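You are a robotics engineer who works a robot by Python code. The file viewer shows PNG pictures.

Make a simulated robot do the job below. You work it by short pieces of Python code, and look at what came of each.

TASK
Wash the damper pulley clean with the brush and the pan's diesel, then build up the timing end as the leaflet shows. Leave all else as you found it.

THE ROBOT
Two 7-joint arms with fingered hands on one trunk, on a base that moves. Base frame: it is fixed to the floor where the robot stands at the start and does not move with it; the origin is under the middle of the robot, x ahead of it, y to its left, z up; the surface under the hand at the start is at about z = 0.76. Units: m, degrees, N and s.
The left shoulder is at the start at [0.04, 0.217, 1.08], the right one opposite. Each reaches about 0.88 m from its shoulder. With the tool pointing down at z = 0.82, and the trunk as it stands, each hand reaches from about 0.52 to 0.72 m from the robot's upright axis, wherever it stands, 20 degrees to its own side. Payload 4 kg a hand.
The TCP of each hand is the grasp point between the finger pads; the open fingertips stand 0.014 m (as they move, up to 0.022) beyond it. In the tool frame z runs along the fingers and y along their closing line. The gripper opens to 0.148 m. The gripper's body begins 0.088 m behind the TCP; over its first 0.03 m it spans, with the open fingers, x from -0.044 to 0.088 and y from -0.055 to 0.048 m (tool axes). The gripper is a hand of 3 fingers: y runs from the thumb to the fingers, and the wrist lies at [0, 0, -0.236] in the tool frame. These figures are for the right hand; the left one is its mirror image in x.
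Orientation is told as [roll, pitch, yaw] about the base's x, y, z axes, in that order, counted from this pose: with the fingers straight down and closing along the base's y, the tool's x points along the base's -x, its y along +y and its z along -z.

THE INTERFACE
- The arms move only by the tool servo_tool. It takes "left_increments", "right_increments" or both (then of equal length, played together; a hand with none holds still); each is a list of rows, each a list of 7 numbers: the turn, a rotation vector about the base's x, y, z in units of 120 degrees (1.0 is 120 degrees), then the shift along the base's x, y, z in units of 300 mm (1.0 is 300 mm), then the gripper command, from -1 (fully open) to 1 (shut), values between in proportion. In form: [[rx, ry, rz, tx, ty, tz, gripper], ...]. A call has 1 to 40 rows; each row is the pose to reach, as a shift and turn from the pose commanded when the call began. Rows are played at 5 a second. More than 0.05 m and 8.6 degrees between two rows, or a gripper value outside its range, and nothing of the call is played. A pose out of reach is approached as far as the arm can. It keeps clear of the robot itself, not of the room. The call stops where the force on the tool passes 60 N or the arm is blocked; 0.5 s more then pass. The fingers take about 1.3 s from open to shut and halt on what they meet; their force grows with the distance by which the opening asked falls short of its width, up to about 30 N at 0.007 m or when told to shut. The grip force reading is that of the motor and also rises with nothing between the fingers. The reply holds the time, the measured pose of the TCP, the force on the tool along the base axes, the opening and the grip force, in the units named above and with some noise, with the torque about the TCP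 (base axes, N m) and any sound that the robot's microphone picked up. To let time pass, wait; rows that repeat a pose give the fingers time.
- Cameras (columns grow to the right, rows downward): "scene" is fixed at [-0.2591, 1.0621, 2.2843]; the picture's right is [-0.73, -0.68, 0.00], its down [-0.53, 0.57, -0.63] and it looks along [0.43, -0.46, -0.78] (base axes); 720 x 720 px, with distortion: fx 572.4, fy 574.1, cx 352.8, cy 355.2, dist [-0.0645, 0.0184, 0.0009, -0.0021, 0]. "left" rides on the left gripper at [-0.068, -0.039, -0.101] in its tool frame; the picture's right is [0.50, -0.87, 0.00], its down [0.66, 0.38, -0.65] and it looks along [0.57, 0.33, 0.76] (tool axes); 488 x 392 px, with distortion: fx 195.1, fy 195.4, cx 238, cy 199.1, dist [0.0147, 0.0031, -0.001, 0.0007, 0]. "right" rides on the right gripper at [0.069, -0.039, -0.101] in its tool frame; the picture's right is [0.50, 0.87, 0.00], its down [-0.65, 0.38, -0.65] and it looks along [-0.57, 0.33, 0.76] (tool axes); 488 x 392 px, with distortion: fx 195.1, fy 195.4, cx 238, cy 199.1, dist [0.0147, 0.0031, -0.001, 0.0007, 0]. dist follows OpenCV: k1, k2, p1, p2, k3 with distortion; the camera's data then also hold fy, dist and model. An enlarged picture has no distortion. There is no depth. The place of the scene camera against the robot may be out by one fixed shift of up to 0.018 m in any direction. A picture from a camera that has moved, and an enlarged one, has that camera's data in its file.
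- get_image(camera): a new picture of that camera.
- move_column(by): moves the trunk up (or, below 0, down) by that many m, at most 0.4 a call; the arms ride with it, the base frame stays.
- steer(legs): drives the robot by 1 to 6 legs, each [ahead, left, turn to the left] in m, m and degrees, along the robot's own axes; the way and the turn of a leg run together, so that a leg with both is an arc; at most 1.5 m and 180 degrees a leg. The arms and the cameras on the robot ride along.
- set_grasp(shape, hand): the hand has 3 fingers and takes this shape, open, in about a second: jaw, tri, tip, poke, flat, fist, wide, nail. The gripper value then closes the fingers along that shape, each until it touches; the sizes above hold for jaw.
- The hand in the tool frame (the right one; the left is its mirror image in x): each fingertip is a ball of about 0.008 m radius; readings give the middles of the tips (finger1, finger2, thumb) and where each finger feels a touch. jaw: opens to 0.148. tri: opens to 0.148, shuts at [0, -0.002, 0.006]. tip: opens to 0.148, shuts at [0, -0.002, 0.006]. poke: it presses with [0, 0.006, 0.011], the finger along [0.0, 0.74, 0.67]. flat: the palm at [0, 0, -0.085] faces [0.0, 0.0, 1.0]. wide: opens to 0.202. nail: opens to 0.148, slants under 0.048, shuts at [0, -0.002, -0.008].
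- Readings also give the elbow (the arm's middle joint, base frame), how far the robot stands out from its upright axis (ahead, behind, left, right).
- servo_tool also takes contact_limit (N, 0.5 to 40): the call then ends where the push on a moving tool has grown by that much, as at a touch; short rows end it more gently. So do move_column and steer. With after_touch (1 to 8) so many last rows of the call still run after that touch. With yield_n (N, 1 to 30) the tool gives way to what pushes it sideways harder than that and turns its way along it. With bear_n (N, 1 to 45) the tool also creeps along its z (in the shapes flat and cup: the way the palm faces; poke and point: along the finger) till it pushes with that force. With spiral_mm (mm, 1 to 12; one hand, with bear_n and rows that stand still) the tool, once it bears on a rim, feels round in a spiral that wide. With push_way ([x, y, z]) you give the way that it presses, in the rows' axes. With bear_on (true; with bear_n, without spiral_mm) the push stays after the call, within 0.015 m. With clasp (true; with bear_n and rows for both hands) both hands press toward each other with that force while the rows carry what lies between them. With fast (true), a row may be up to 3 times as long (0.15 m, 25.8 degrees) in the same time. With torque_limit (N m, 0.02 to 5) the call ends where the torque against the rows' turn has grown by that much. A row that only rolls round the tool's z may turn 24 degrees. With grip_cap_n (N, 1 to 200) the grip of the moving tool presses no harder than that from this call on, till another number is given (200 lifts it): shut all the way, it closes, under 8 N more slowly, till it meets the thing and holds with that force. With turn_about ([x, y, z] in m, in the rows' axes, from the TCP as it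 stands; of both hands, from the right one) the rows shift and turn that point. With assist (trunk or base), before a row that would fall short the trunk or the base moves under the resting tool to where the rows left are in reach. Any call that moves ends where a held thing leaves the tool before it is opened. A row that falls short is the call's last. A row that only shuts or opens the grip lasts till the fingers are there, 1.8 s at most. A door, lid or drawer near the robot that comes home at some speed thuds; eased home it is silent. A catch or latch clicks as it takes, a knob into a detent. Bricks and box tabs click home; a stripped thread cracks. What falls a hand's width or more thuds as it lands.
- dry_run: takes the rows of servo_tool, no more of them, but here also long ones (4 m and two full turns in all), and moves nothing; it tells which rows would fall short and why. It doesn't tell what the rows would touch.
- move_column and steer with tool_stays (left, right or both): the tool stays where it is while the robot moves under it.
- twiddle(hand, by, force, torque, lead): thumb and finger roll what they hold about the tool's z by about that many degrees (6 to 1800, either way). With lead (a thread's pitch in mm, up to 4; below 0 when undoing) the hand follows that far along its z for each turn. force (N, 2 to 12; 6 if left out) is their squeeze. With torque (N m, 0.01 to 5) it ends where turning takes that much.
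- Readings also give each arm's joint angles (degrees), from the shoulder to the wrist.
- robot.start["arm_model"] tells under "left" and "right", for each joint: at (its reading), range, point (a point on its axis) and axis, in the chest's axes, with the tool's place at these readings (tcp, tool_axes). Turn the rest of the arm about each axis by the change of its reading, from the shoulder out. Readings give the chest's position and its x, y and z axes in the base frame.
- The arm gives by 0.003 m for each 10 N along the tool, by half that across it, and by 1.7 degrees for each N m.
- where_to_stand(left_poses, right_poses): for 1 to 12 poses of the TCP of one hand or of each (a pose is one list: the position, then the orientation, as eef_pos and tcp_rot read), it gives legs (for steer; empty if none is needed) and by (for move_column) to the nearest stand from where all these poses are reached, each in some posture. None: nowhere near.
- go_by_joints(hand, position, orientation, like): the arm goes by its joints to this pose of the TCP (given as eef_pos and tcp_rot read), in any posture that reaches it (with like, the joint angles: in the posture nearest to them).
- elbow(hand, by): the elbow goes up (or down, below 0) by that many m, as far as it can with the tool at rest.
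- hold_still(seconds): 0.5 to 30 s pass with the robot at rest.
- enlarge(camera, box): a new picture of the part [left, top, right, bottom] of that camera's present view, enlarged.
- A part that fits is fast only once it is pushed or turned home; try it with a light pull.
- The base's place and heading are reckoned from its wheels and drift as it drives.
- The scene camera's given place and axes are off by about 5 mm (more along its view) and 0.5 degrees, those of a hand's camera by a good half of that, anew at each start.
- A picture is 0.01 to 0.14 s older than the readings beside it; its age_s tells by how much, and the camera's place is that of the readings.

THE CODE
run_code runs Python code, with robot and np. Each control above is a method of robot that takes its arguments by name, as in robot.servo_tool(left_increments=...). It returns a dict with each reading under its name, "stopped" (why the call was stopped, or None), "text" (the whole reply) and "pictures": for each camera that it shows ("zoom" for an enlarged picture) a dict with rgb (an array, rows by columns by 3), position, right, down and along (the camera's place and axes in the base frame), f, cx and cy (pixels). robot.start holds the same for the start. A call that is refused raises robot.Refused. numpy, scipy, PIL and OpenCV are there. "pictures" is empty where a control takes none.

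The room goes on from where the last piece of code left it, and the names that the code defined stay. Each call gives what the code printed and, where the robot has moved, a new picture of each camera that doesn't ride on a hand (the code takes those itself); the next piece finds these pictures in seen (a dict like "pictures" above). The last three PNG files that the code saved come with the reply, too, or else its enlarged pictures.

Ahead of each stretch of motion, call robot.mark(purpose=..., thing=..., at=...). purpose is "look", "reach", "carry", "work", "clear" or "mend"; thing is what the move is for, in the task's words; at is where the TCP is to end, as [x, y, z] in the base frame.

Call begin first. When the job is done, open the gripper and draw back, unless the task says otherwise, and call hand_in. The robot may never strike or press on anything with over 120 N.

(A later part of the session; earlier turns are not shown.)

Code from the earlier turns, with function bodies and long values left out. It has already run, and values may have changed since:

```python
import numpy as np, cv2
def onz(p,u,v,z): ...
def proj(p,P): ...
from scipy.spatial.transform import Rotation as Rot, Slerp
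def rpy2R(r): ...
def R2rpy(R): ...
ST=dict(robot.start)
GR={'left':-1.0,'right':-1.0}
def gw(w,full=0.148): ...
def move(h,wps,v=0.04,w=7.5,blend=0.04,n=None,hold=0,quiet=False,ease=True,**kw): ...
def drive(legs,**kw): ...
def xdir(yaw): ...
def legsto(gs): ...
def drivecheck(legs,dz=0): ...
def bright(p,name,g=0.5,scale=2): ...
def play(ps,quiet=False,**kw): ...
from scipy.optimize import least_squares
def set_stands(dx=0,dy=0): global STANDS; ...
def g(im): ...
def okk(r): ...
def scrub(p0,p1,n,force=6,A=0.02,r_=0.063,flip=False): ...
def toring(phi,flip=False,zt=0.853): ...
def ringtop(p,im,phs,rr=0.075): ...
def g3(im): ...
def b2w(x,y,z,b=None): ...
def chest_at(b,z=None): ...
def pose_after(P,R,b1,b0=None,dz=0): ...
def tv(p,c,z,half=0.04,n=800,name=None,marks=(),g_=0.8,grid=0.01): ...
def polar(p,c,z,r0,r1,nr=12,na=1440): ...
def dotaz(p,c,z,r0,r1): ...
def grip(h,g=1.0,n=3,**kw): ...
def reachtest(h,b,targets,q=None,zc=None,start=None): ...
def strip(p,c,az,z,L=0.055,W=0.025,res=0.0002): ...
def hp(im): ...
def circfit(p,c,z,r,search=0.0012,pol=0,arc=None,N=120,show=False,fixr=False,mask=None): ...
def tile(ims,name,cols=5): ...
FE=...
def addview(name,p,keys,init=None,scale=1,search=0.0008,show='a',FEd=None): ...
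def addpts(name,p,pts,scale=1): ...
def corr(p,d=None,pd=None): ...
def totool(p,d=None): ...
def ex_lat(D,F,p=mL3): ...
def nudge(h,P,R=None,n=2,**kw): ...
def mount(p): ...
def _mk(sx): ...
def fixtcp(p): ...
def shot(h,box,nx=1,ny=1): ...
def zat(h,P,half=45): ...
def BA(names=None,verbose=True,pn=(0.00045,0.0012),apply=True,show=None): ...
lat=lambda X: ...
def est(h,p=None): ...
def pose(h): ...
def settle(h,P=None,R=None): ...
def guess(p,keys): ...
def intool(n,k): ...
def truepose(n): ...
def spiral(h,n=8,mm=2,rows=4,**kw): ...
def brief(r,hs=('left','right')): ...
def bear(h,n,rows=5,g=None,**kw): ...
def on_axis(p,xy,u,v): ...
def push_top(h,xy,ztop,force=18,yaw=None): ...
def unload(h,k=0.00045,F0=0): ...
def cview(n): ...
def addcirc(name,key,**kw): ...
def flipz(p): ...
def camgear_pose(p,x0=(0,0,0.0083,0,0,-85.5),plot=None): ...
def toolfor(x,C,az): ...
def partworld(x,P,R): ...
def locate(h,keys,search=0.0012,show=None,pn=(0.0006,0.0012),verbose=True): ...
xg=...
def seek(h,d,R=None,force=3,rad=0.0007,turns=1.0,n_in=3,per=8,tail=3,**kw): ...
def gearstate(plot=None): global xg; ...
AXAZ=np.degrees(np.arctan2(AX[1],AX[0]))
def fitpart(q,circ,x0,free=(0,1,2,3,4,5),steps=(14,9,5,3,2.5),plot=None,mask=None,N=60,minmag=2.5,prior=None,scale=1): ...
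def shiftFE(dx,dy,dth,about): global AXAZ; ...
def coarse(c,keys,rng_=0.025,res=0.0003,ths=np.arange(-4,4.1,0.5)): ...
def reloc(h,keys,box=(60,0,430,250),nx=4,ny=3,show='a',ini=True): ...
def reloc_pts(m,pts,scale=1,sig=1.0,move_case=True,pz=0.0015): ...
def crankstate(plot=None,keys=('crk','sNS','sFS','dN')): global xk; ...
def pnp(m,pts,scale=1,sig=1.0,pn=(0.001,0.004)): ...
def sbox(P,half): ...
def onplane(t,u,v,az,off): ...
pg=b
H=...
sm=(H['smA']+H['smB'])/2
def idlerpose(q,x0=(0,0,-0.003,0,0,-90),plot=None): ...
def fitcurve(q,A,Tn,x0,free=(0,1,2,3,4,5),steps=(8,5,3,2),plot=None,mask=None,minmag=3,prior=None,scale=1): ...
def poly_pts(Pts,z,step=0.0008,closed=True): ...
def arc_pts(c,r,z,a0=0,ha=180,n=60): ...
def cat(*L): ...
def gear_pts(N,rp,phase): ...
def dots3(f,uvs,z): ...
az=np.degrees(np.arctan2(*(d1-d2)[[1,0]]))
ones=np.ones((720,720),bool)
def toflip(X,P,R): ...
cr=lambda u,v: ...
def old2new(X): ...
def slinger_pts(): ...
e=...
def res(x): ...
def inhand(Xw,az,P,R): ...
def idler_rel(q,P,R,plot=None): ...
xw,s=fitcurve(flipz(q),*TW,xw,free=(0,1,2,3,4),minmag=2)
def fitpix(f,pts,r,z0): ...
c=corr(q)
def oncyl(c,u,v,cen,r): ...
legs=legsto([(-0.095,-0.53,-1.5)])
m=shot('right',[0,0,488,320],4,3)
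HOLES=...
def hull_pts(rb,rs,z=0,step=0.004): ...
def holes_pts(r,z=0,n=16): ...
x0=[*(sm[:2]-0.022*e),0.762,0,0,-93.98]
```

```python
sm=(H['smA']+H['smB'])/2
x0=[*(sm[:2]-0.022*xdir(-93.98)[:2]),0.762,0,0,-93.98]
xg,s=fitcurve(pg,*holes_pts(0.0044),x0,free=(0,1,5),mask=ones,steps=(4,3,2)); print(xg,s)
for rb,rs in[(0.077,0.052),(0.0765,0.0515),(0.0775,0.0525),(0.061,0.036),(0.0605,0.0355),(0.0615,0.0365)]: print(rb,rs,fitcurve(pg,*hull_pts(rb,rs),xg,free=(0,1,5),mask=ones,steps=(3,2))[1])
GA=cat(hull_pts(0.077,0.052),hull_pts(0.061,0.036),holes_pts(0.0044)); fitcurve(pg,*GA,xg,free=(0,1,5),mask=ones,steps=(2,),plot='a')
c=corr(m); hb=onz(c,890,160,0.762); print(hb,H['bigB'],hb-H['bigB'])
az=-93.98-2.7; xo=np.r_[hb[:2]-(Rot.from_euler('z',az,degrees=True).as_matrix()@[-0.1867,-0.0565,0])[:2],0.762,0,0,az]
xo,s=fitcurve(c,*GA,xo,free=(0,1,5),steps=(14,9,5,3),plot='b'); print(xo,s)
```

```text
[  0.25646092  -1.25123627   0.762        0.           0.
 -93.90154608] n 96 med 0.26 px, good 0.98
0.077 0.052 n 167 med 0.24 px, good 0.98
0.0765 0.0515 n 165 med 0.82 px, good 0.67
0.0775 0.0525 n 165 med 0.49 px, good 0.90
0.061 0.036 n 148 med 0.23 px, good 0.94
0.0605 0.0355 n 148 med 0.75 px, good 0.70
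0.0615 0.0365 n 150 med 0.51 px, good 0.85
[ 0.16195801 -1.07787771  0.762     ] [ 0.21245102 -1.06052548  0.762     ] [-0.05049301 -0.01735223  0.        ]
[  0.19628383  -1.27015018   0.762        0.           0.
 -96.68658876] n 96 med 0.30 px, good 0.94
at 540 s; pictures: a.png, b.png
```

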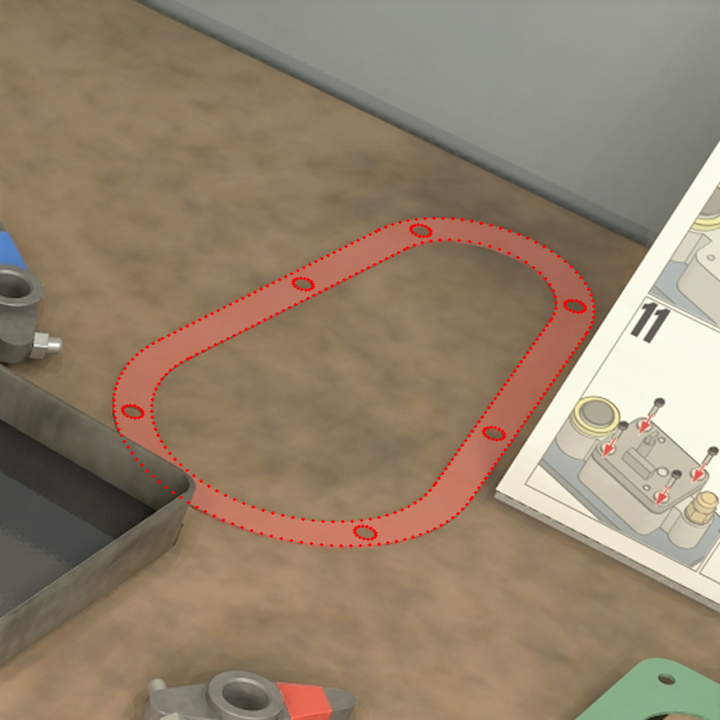

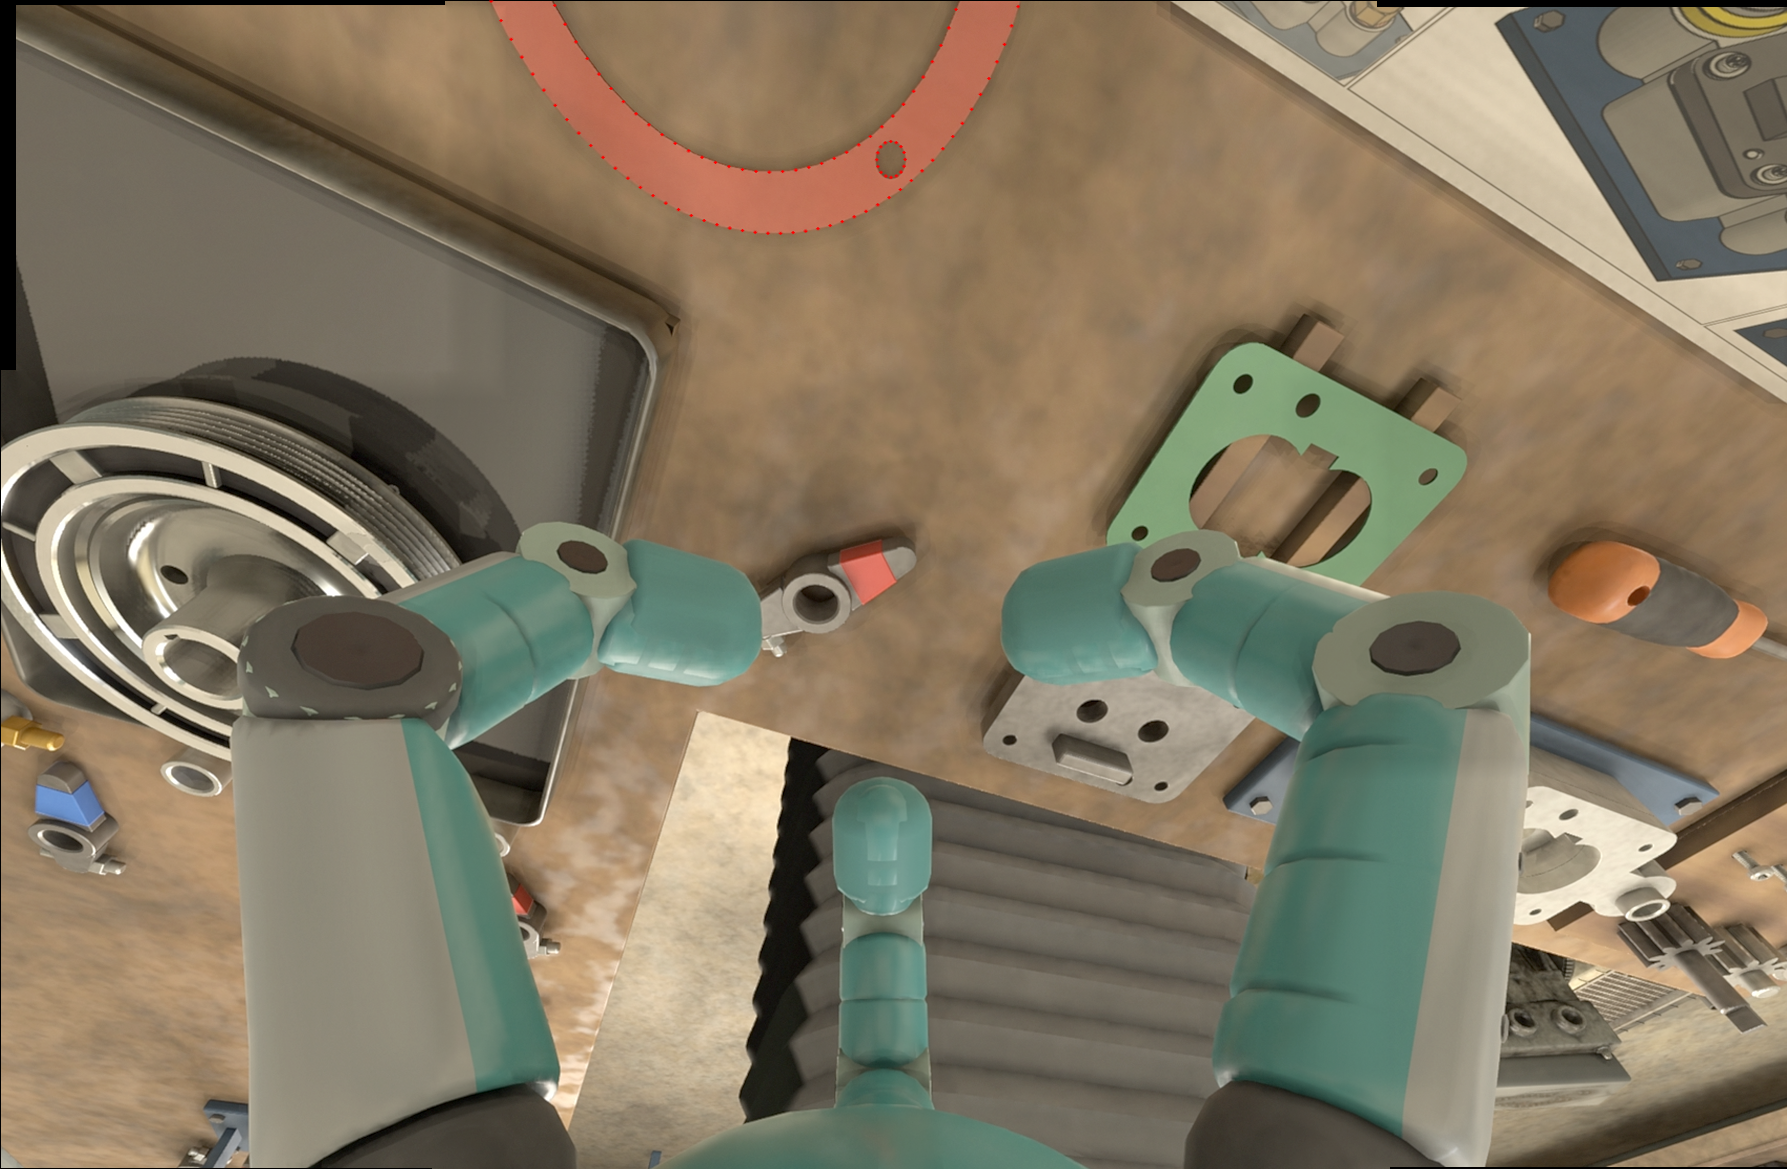

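```python
nb=np.array([np.sin(np.radians(9.8)),np.cos(np.radians(9.8)),0]); gb=np.array([-0.085,0.0593,0])
def gpt(x,off=0.0045): return x[:3]+Rot.from_euler('xyz',x[3:6],degrees=True).as_matrix()@(gb-off*nb)
Gp=gpt(xo); yaw=xo[5]+80.2+90; print(Gp,yaw)
robot.mark(purpose='reach',thing='red gasket',at=[Gp[0],Gp[1],0.759])
r=move('right',[([Gp[0]-0.015,Gp[1]+0.03,0.87],[0,0,yaw],None),([Gp[0],Gp[1],0.79],[0,0,yaw],gw(0.046))],v=0.04,blend=0.04)
m=shot('right',[60,0,470,290],4,3); c=corr(m); xo,s=fitcurve(c,*GA,xo,free=(0,1,2,5),steps=(14,9,5,3),plot='a'); print(xo,s,gpt(xo),m['tcp'][0])
q=shot('right',[215,130,265,180]); bright(q,'b',0.8,2)
```

```text
[ 0.26076273 -1.19135608  0.762     ] 73.51341124235712
t=542.1 stop=None
 right P=[0.2584, -1.191, 0.7862] rot=[0.3, -0.1, 73.6] F=[-0.2, -0.3, -0.1] T=[0.01, 0.01, -0.02] w=0.0473 gf=0.1
 | stops so far: 1
[  0.19435958  -1.26840263   0.76030597   0.           0.
 -96.99038541] n 324 med 0.51 px, good 0.74 [ 0.25925536 -1.18995153  0.76030597] [ 0.25876938 -1.19268151  0.78543046]
at 542 s; pictures: scene, a.png, b.png
```

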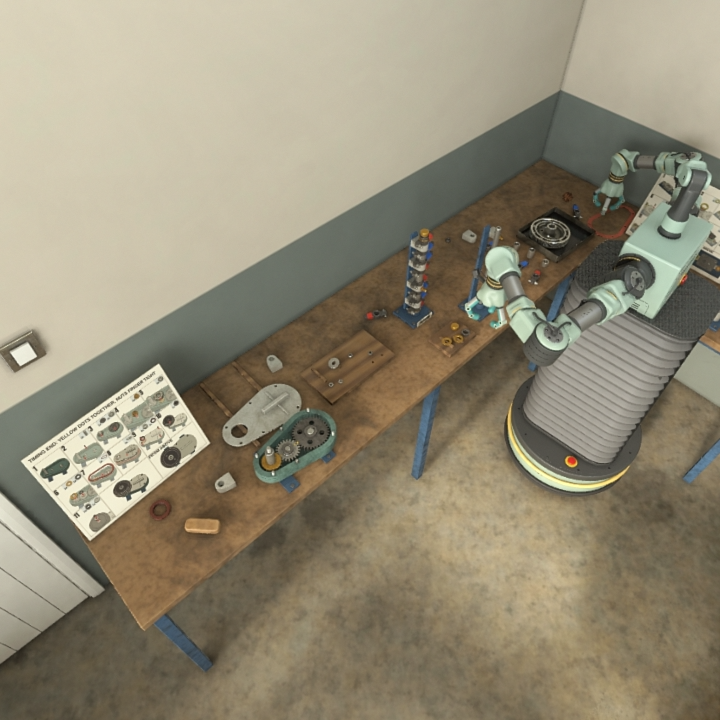

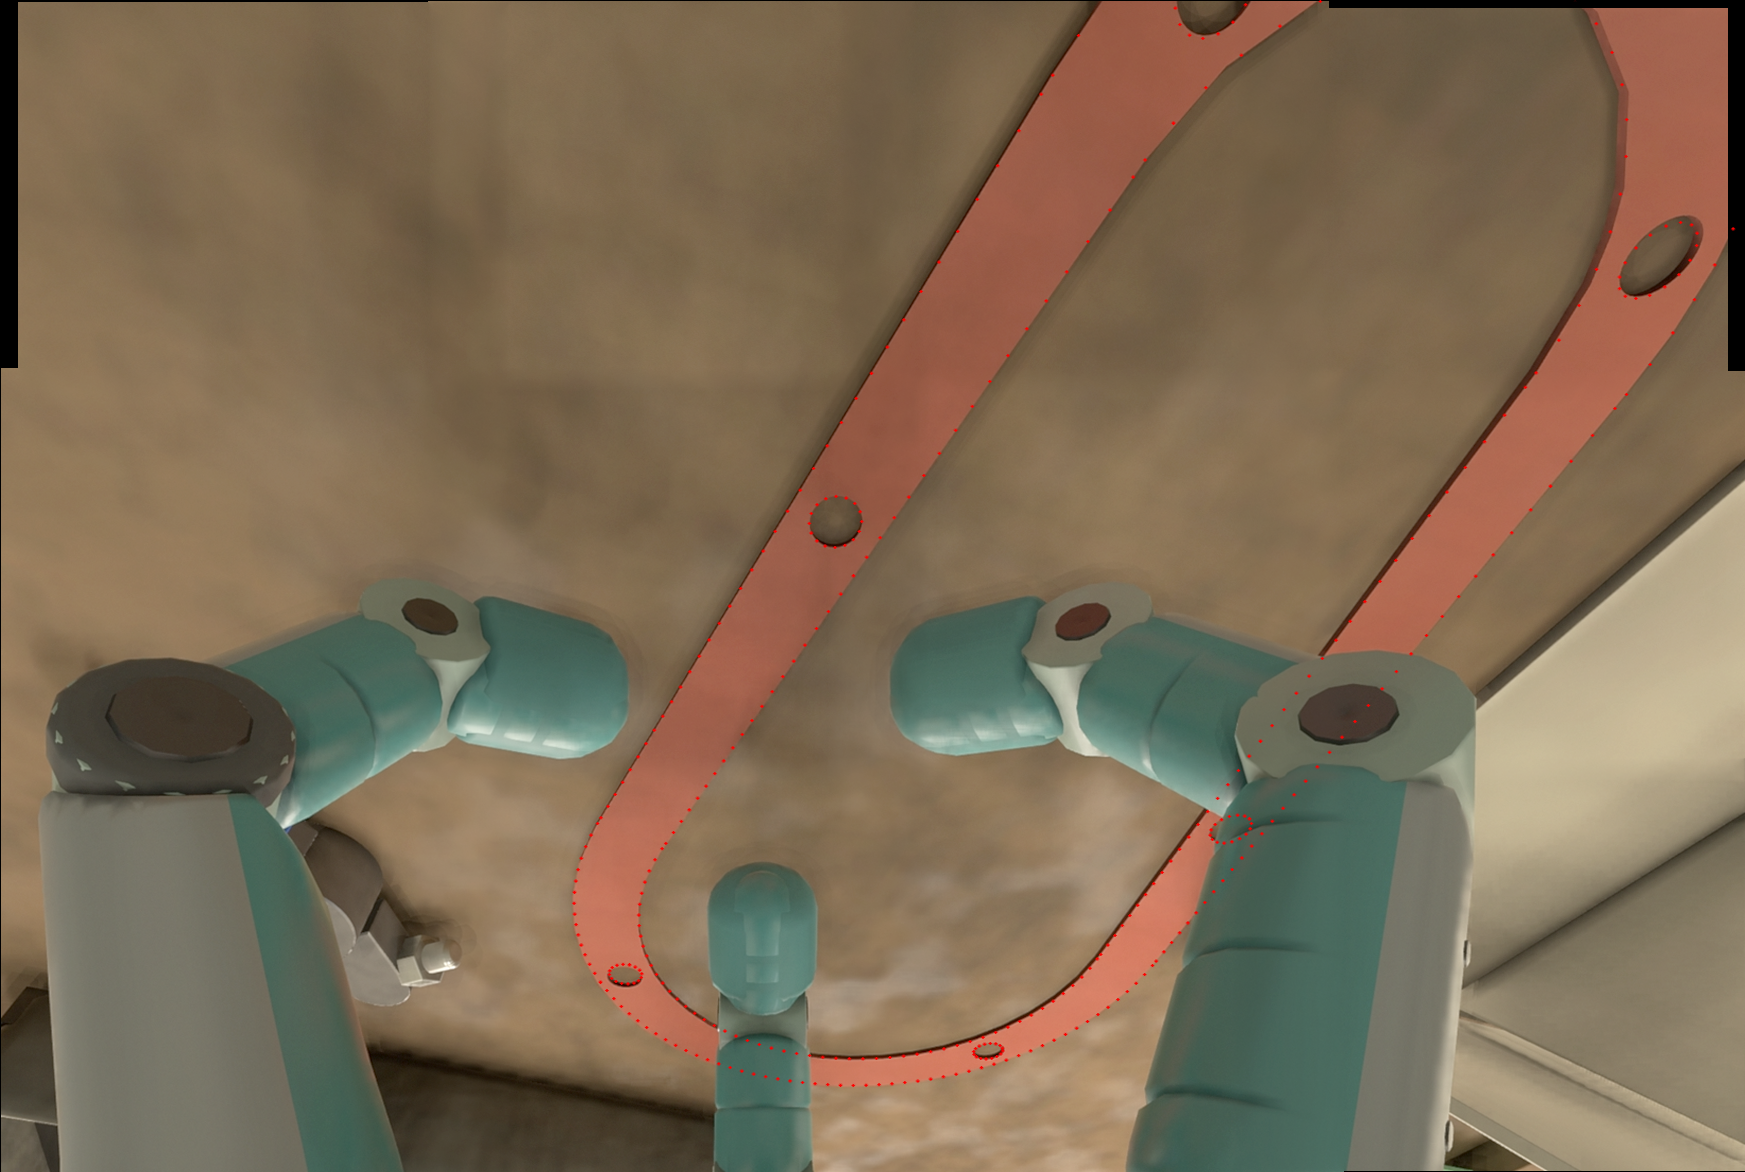

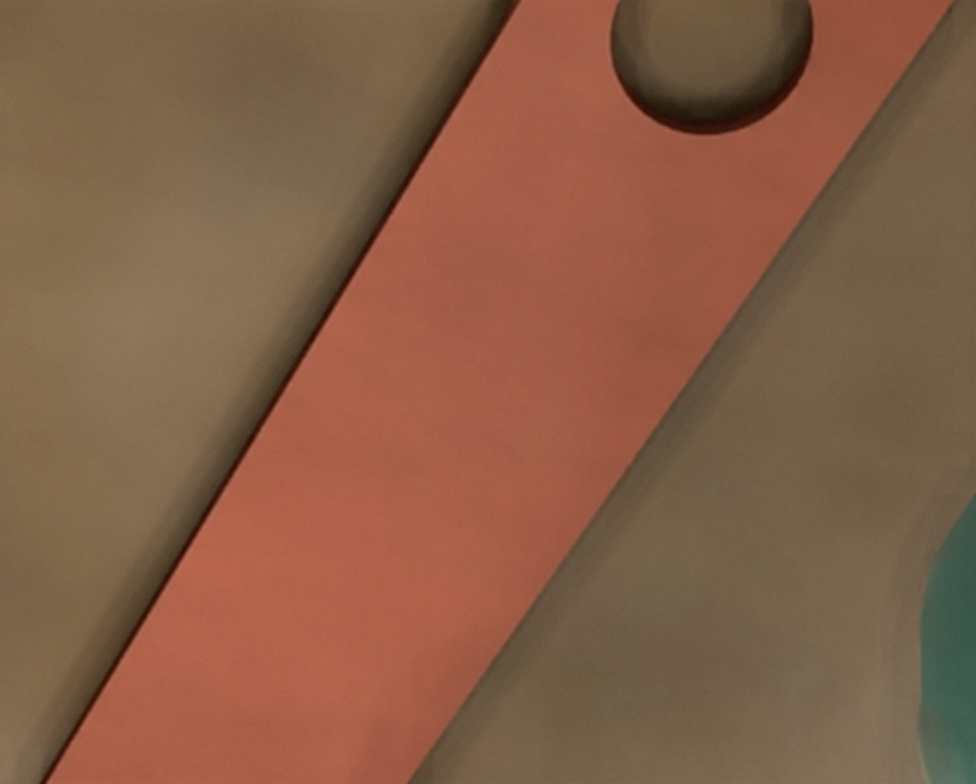

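```python
Gp=gpt(xo); yaw=xo[5]+170.2; settle('right',*m['tcp'])
r=move('right',[([Gp[0],Gp[1],0.772],[0,0,yaw],None),([Gp[0],Gp[1],0.760],[0,0,yaw],gw(0.045))],v=0.012,blend=0.004,quiet=True)
r=bear('right',4.5,5); print(r['right_fingertips'])
q=shot('right',[160,110,320,240],2,2); f=flipz(q); P,R=q['tcp']; x0=inhand(xo[:3],xo[5],P,R); x,s=fitcurve(f,*GA,x0,free=(0,1,2,5),steps=(14,9,5,3),plot='a'); print(x,s,gpt(x,0),P)
```

```text
t=544.4 stop=None
 right P=[0.2609, -1.1899, 0.76] rot=[-0.4, -0.2, 72.9] F=[0.6, 0.6, 5.1] T=[0.06, 0.05, 0.0] w=0.0470 gf=0.0
 | right_mean force: [0.01, 0.16, 1.52]
 | right_touch: [[0.0219, 0.0156, 0.0001], [-0.0218, 0.0161, 0.0001], -]
 | stops so far: 1
[[0.026, 0.0151, -0.008], [-0.0269, 0.0148, -0.0079], [-0.0004, -0.0307, -0.0069]]
[-9.48272955e-02  4.11118483e-02  2.01790310e-03 -4.29746650e-01
 -7.43117215e-02 -1.69976639e+02] n 78 med 0.20 px, good 0.99 [-0.00080444 -0.00248729  0.00146288] [ 0.26135851 -1.19103881  0.75929709]
at 544 s; pictures: scene, a.png
```

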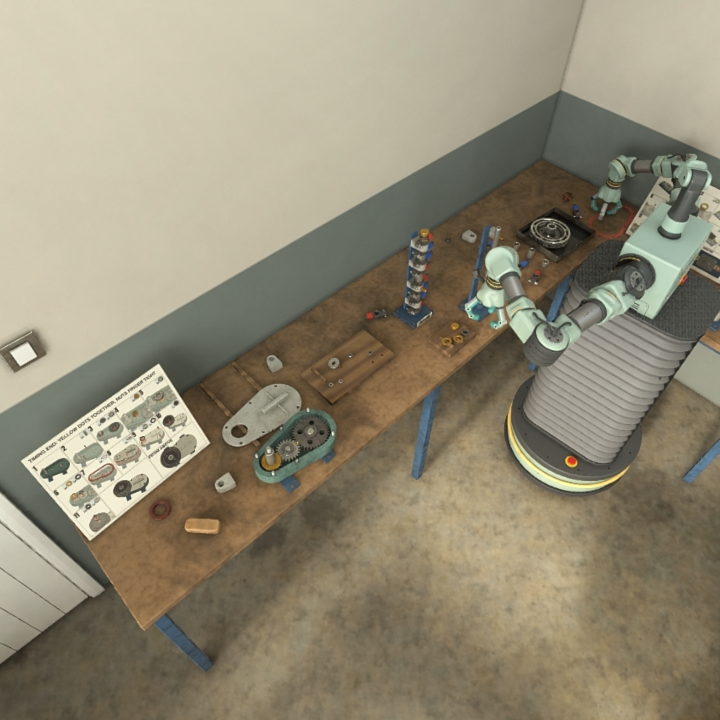

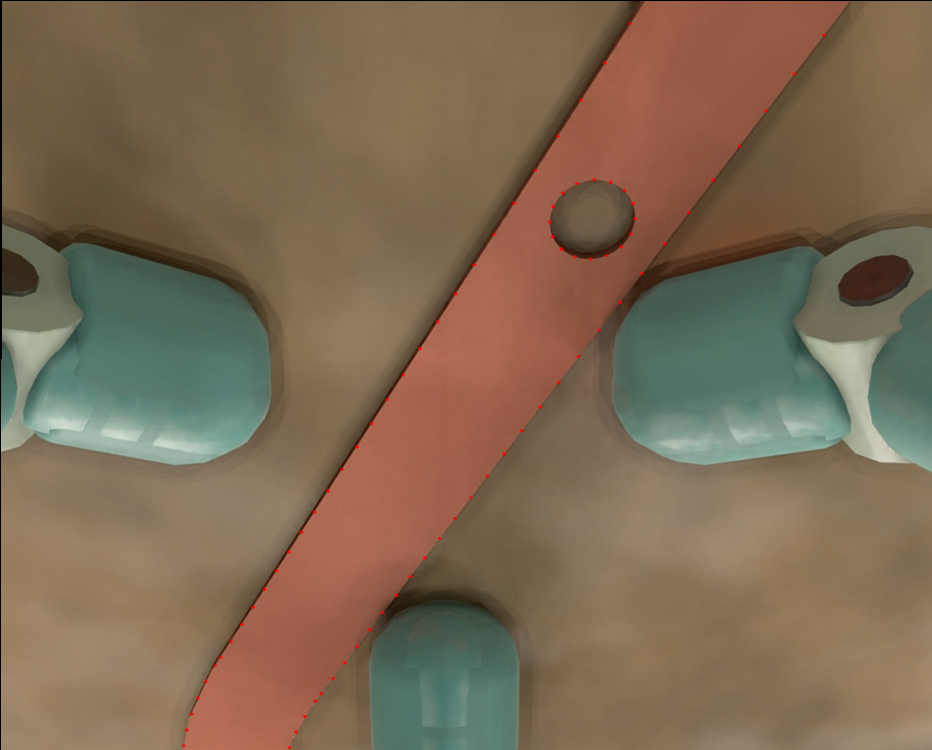

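```python
P,R=pose('right'); e_=R2rpy(R); R2=rpy2R([e_[0]+0.6,e_[1],e_[2]])
r=play({'right':[(P,R2,GR['right'])]+[(P,R2,1.0)]*5},bear_n=4,grip_cap_n=5); print(r['right_fingertips'])
q=shot('right',[160,110,320,240],2,2); f=flipz(q); x2,s=fitcurve(f,*GA,x,steps=(14,9,5,3),plot='a'); print(x2,s,gpt(x2,0),q['tcp'][0])
```

```text
t=547.0 stop=None
 right P=[0.2609, -1.1909, 0.7583] rot=[0.1, 0.1, 72.9] F=[-0.1, -1.0, 4.7] T=[-0.06, -0.07, -0.01] w=0.0173 gf=4.5
 | right_mean force: [-0.08, -1.01, 3.99]
 | right_touch: [[0.0079, 0.0023, -0.0012], [-0.0093, 0.0024, -0.0016], [0.0005, -0.0159, -0.0008]]
 | stops so far: 1
[[0.0109, 0.0076, -0.0094], [-0.0113, 0.008, -0.0088], [0.0001, -0.02, -0.0082]]
[-9.67674500e-02  3.42709985e-02 -2.13015689e-03  2.31084030e+01
  4.20280811e+00 -1.74762155e+02] n 17 med 0.88 px, good 0.53 [-0.00906938 -0.01246015  0.02731025] [ 0.26128488 -1.19063435  0.75913389]
at 547 s; pictures: scene, a.png
```

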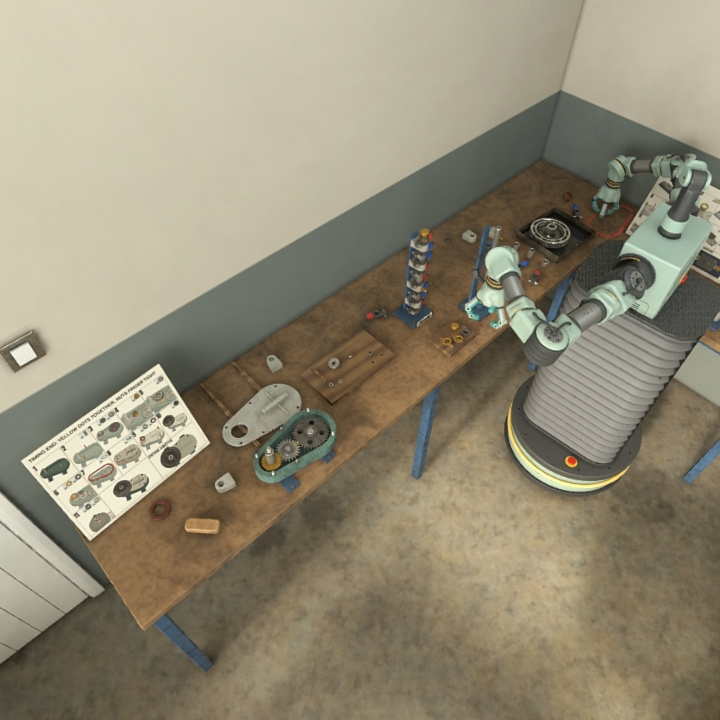

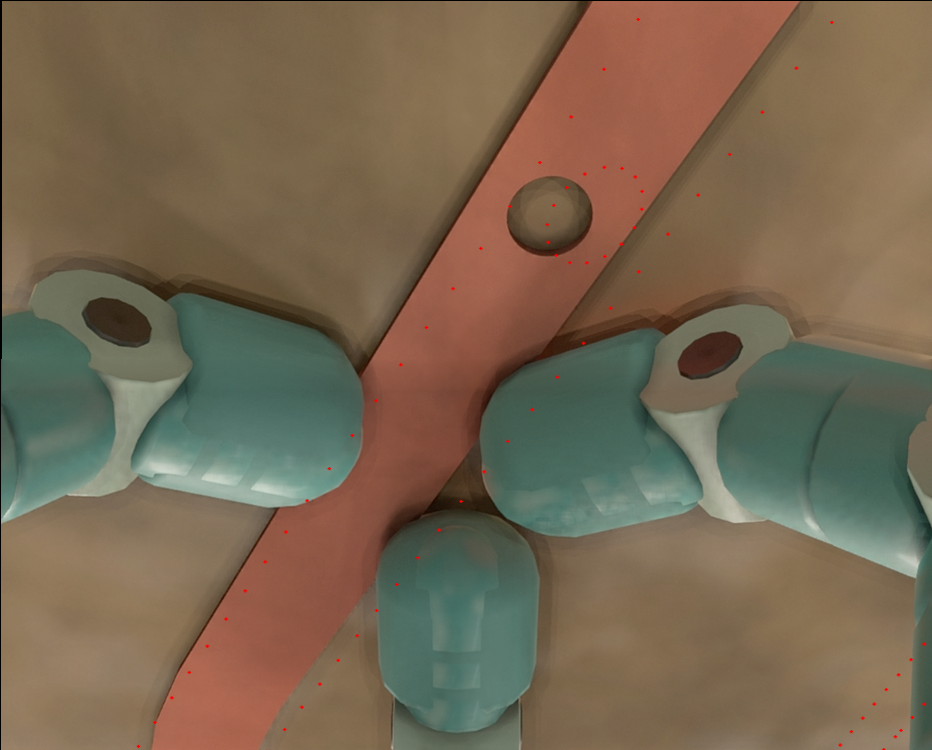

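```python
x0=x.copy(); x0[1]-=0.0042; x2,s=fitcurve(f,*GA,x0,free=(0,1,5),steps=(14,9,5,3)); print(x2,s,gpt(x2,0))
P=unload('right'); P,R=pose('right')
robot.mark(purpose='carry',thing='red gasket',at=[0.40,0.54,0.83])
r=move('right',[(P+[0,0,0.022],None,None)],v=0.006); print(r['right_fingertips'])
m=shot('right',[60,0,470,290],4,3); bright(m,'a',0.8,1)
z=zat('scene',[0.27,-1.17,0.77],35); bright(z,'b',0.8,1)
```

```text
[-9.28889951e-02  3.71770121e-02  2.01790310e-03 -4.29746650e-01
 -7.43117215e-02 -1.70028413e+02] n 69 med 0.54 px, good 0.88 [ 0.00109442 -0.00650707  0.00146288]
t=548.5 stop=None
 right P=[0.2619, -1.1913, 0.7795] rot=[0.2, 0.0, 72.9] F=[-0.6, -0.2, -0.5] T=[-0.06, 0.0, 0.03] w=0.0163 gf=4.8
 | right_touch: [[0.0064, 0.0004, -0.0025], [-0.0077, 0.0011, -0.0016], [0.0023, -0.0147, -0.0003]]
 | stops so far: 1
[[0.0095, 0.0076, -0.0104], [-0.0113, 0.008, -0.0088], [0.0001, -0.02, -0.0082]]
at 549 s; pictures: scene, a.png, b.png
```

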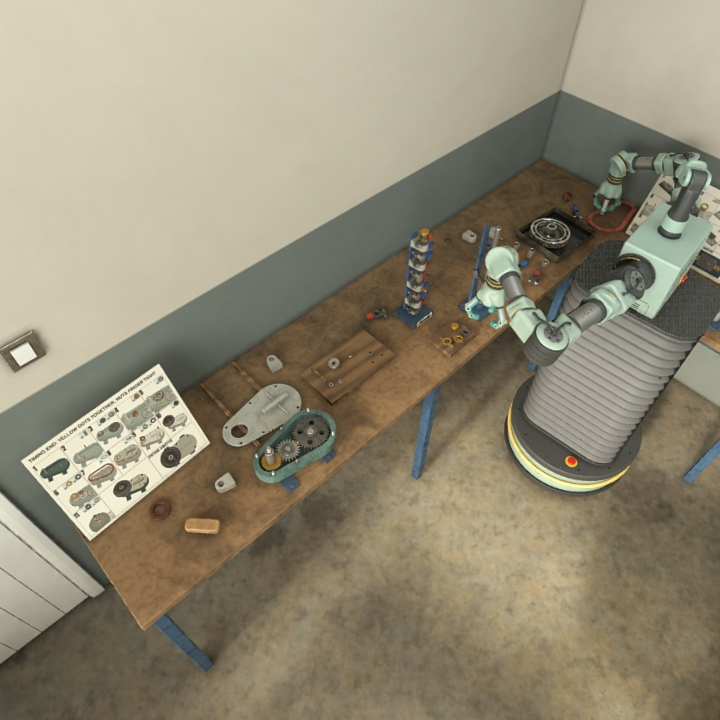

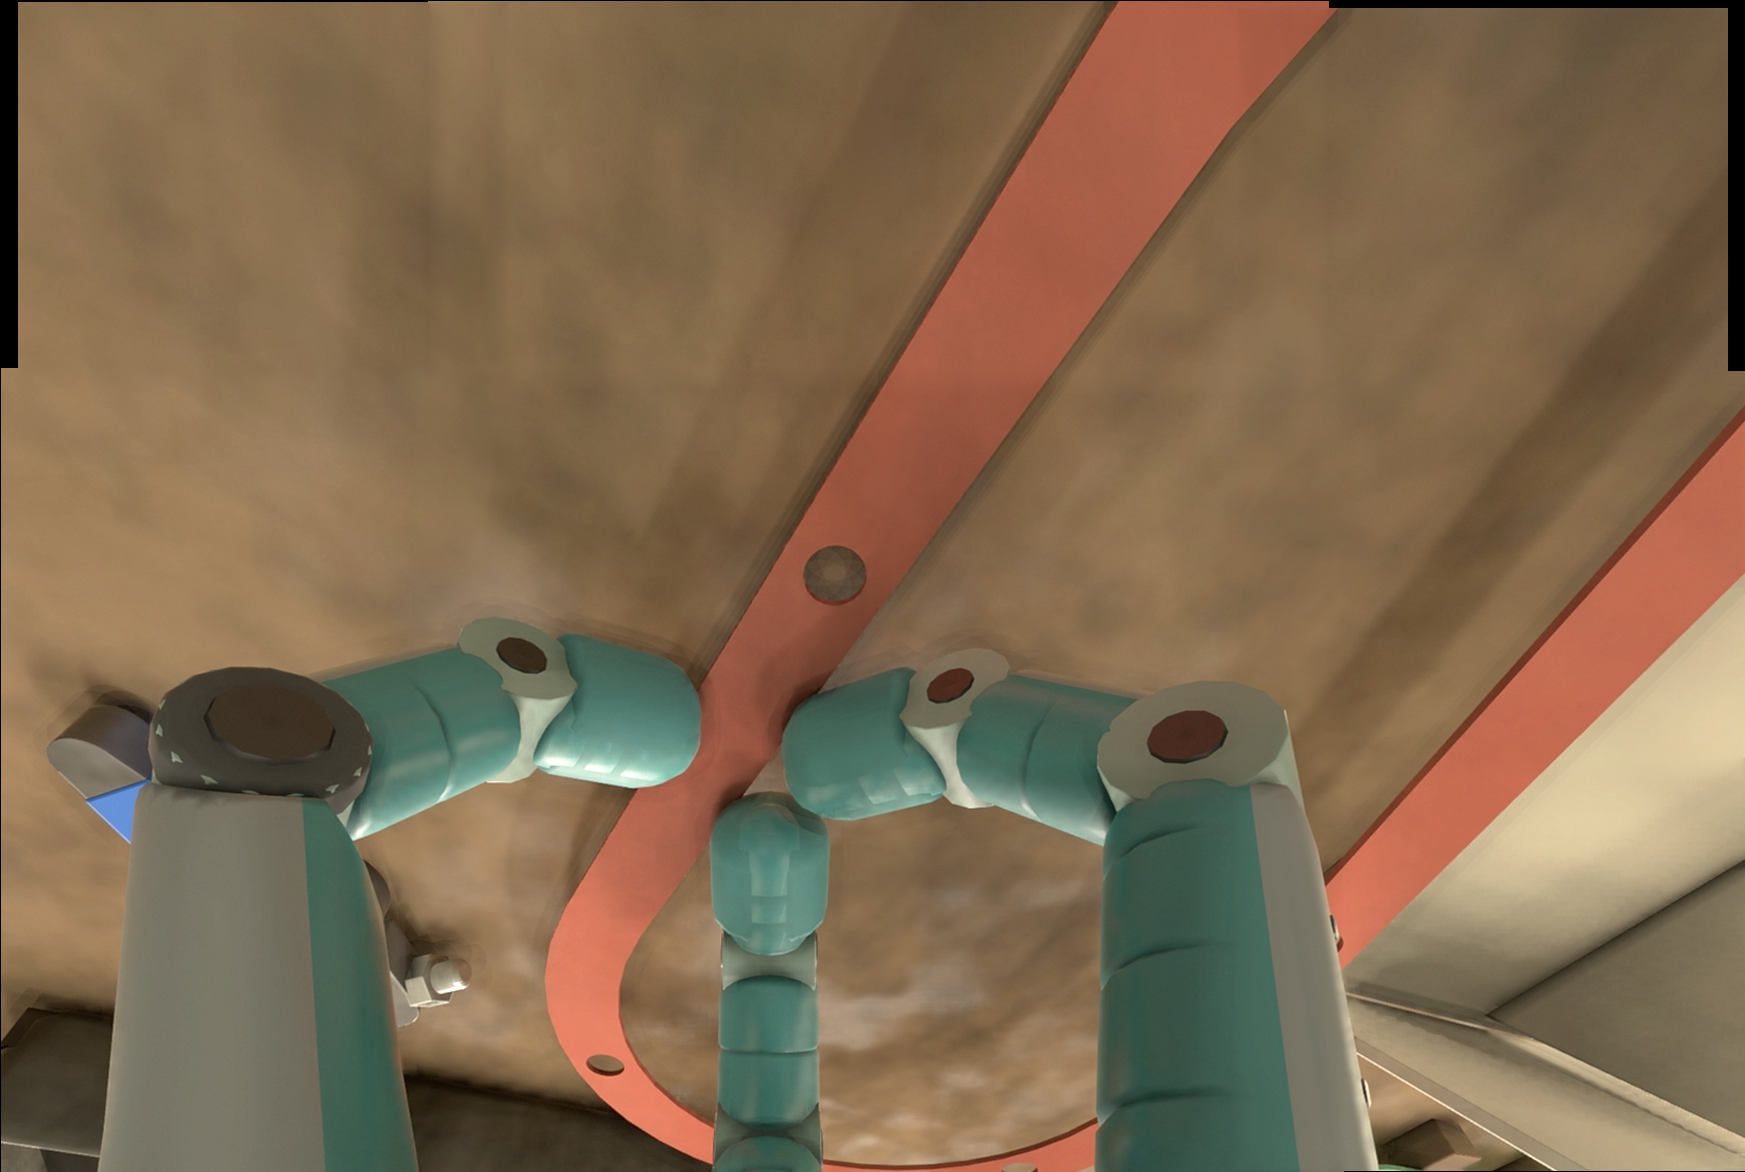

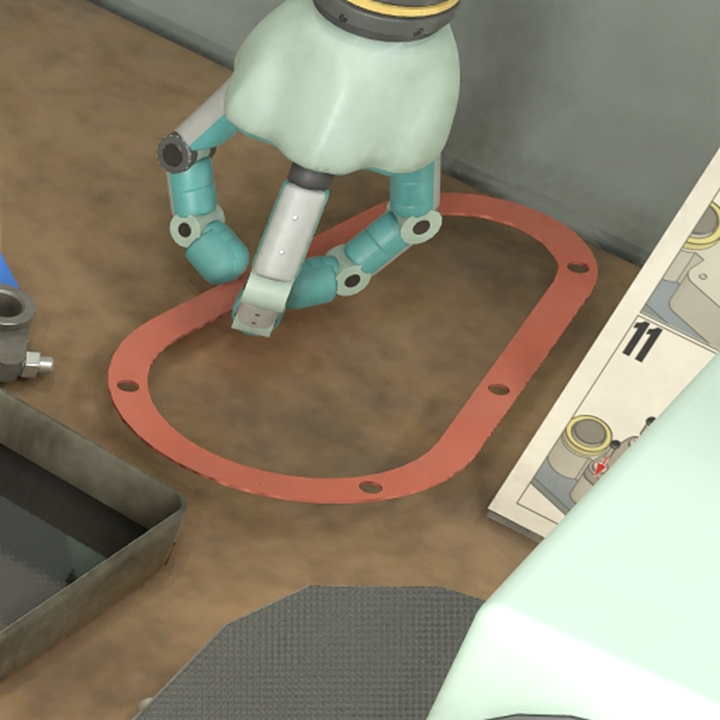

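```python
def gask_pts(f,pts,x0):
    def res(x):
        R=Rot.from_euler('xyz',x[3:6],degrees=True).as_matrix()
        return np.r_[np.ravel([np.ravel(proj(f,x[:3]+R@[HOLES[k][0],-HOLES[k][1],0]))-u for k,u in pts.items()]),(gpt(x,0)-gpt(x0,0))/0.001]
    s=least_squares(res,x0,x_scale=[1e-3]*3+[1]*3); return s.x,np.abs(s.fun).max()
f=flipz(m); x3,e_=gask_pts(f,{'dN':(835,574),'sNB':(605,1064),'dF':(1322,928)},x2); print(x3,e_)
x3,s=fitcurve(f,*GA,x3,steps=(20,14,9,5,3),plot='a'); print(x3,s,gpt(x3,0)); xgk=x3
```

```text
[-9.51359749e-02  3.45501031e-02  7.54956910e-03 -2.03084514e+00
 -4.48155922e-01 -1.69494044e+02] 3.3204582292396774
[-9.34808003e-02  3.58798424e-02  6.06836988e-03 -4.26255771e+00
  5.13104710e-01 -1.69922233e+02] n 215 med 0.25 px, good 0.94 [ 0.00059114 -0.00746372  0.00242215]
at 549 s; pictures: a.png
```

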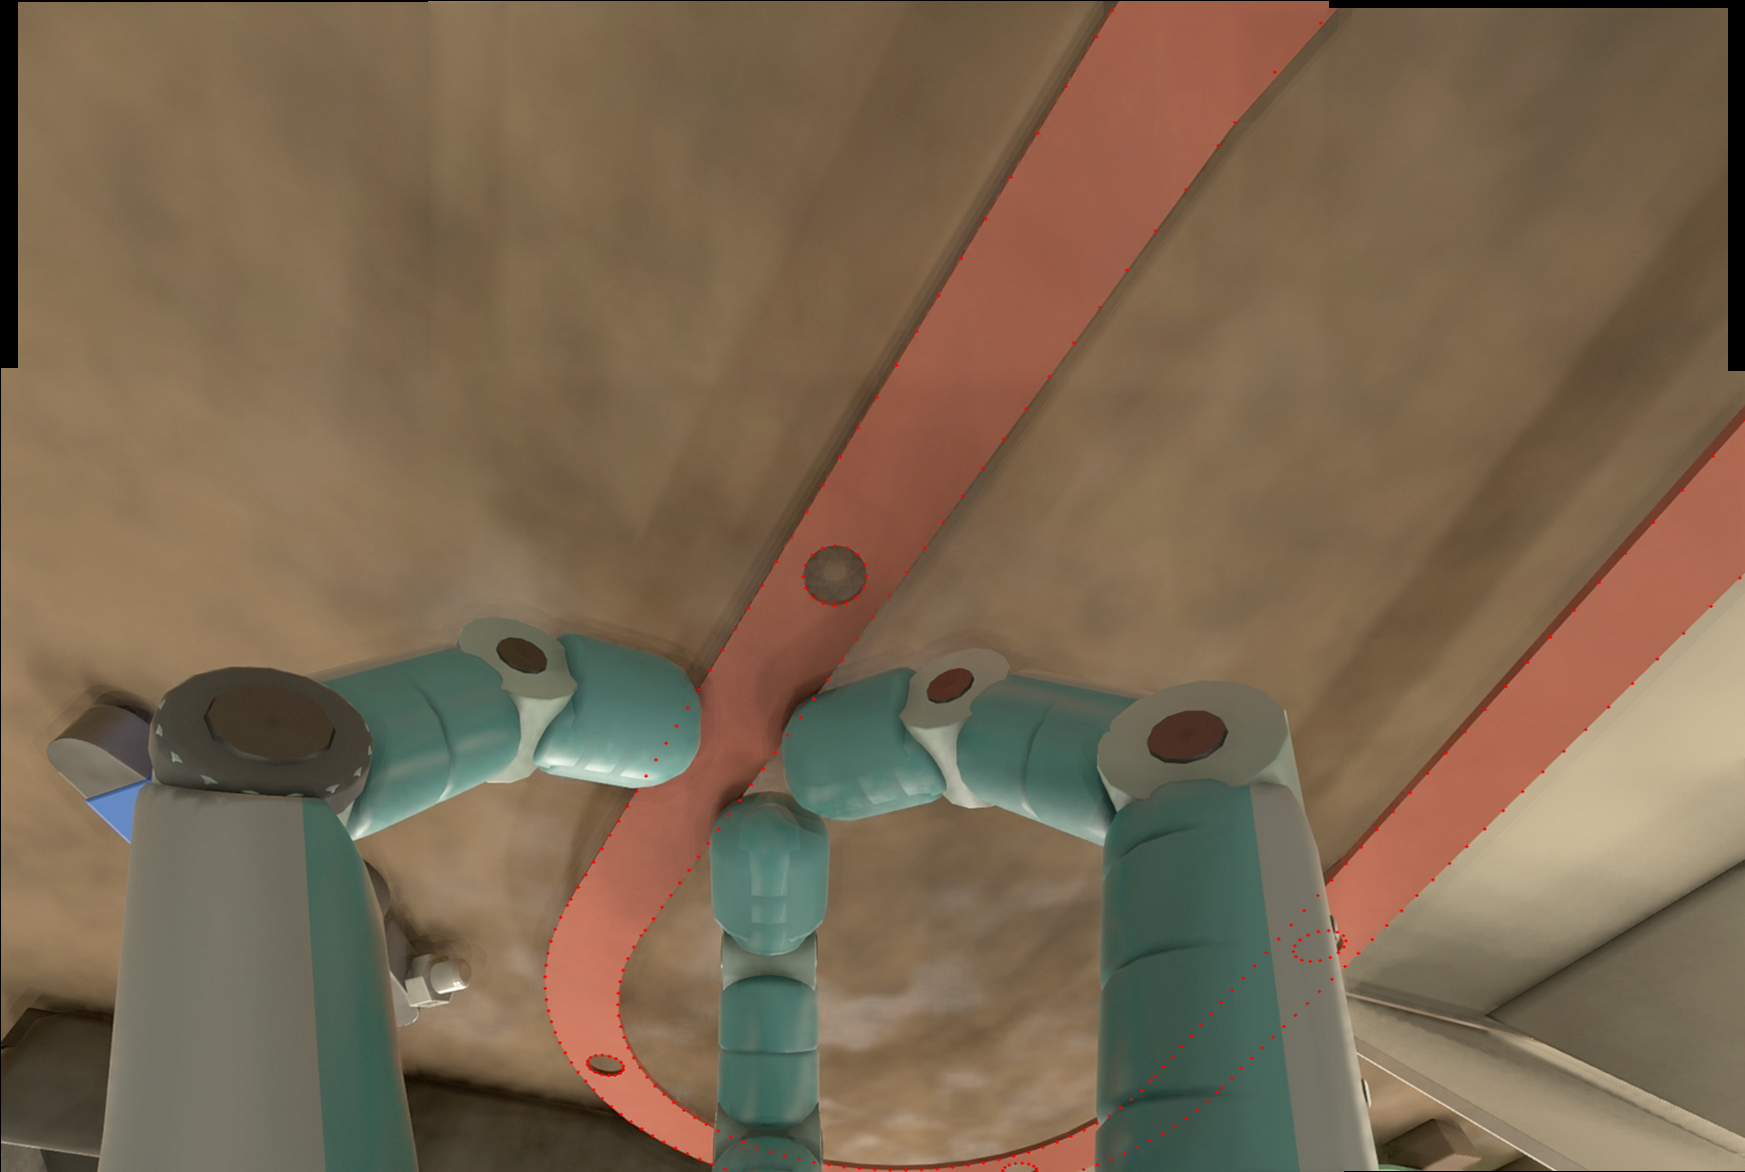

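```python
P,R=pose('right'); b=ST['robot x, y, heading']
r=move('right',[(P+[0.01,0,0.085],None,None),(b2w(0.27,-0.46,0.92),None,None)],v=0.025,blend=0.03); print(r['right_fingertips'])
m=shot('right',[60,0,470,290],4,3); x3,s=fitcurve(flipz(m),*GA,xgk,steps=(20,14,9,5,3),plot='a'); print(x3,s,gpt(x3,0))
legs=legsto([(-0.05,0.49,-0.5)]); print(legs); set_stands(-0.03,-0.02); drivecheck(legs)
```

```text
t=551.8 stop=None
 right P=[0.1541, -1.0167, 0.9212] rot=[0.2, 0.1, 72.9] F=[0.8, -0.3, -0.9] T=[-0.01, -0.02, 0.01] w=0.0162 gf=5.0
 | right_touch: [[0.0061, 0.0007, -0.0018], [-0.0073, 0.0018, -0.0029], [-0.0006, -0.0153, 0.0]]
 | stops so far: 1
[[0.0086, 0.0063, -0.0097], [-0.0102, 0.007, -0.0102], [0.0001, -0.02, -0.0082]]
[-9.32885907e-02  3.62523054e-02  6.80607993e-03 -5.28681982e+00
  6.15768668e-01 -1.70343549e+02] n 201 med 0.27 px, good 0.82 [ 0.00046479 -0.00769186  0.0022559 ]
[[0.016261622109507358, 1.036877249045668, 2.1]]
left (0.111, [0.33, -0.1, 1.09], (0.52, -0.155), [-0.09, -0.49, -2.5])
right (0.096, [0.2, -0.34, 1.14], (0.358, -0.34500000000000003), [-0.06, 0.13, -1.24])
end [-0.05  0.49 -0.5 ]
at 552 s; pictures: scene, a.png
```

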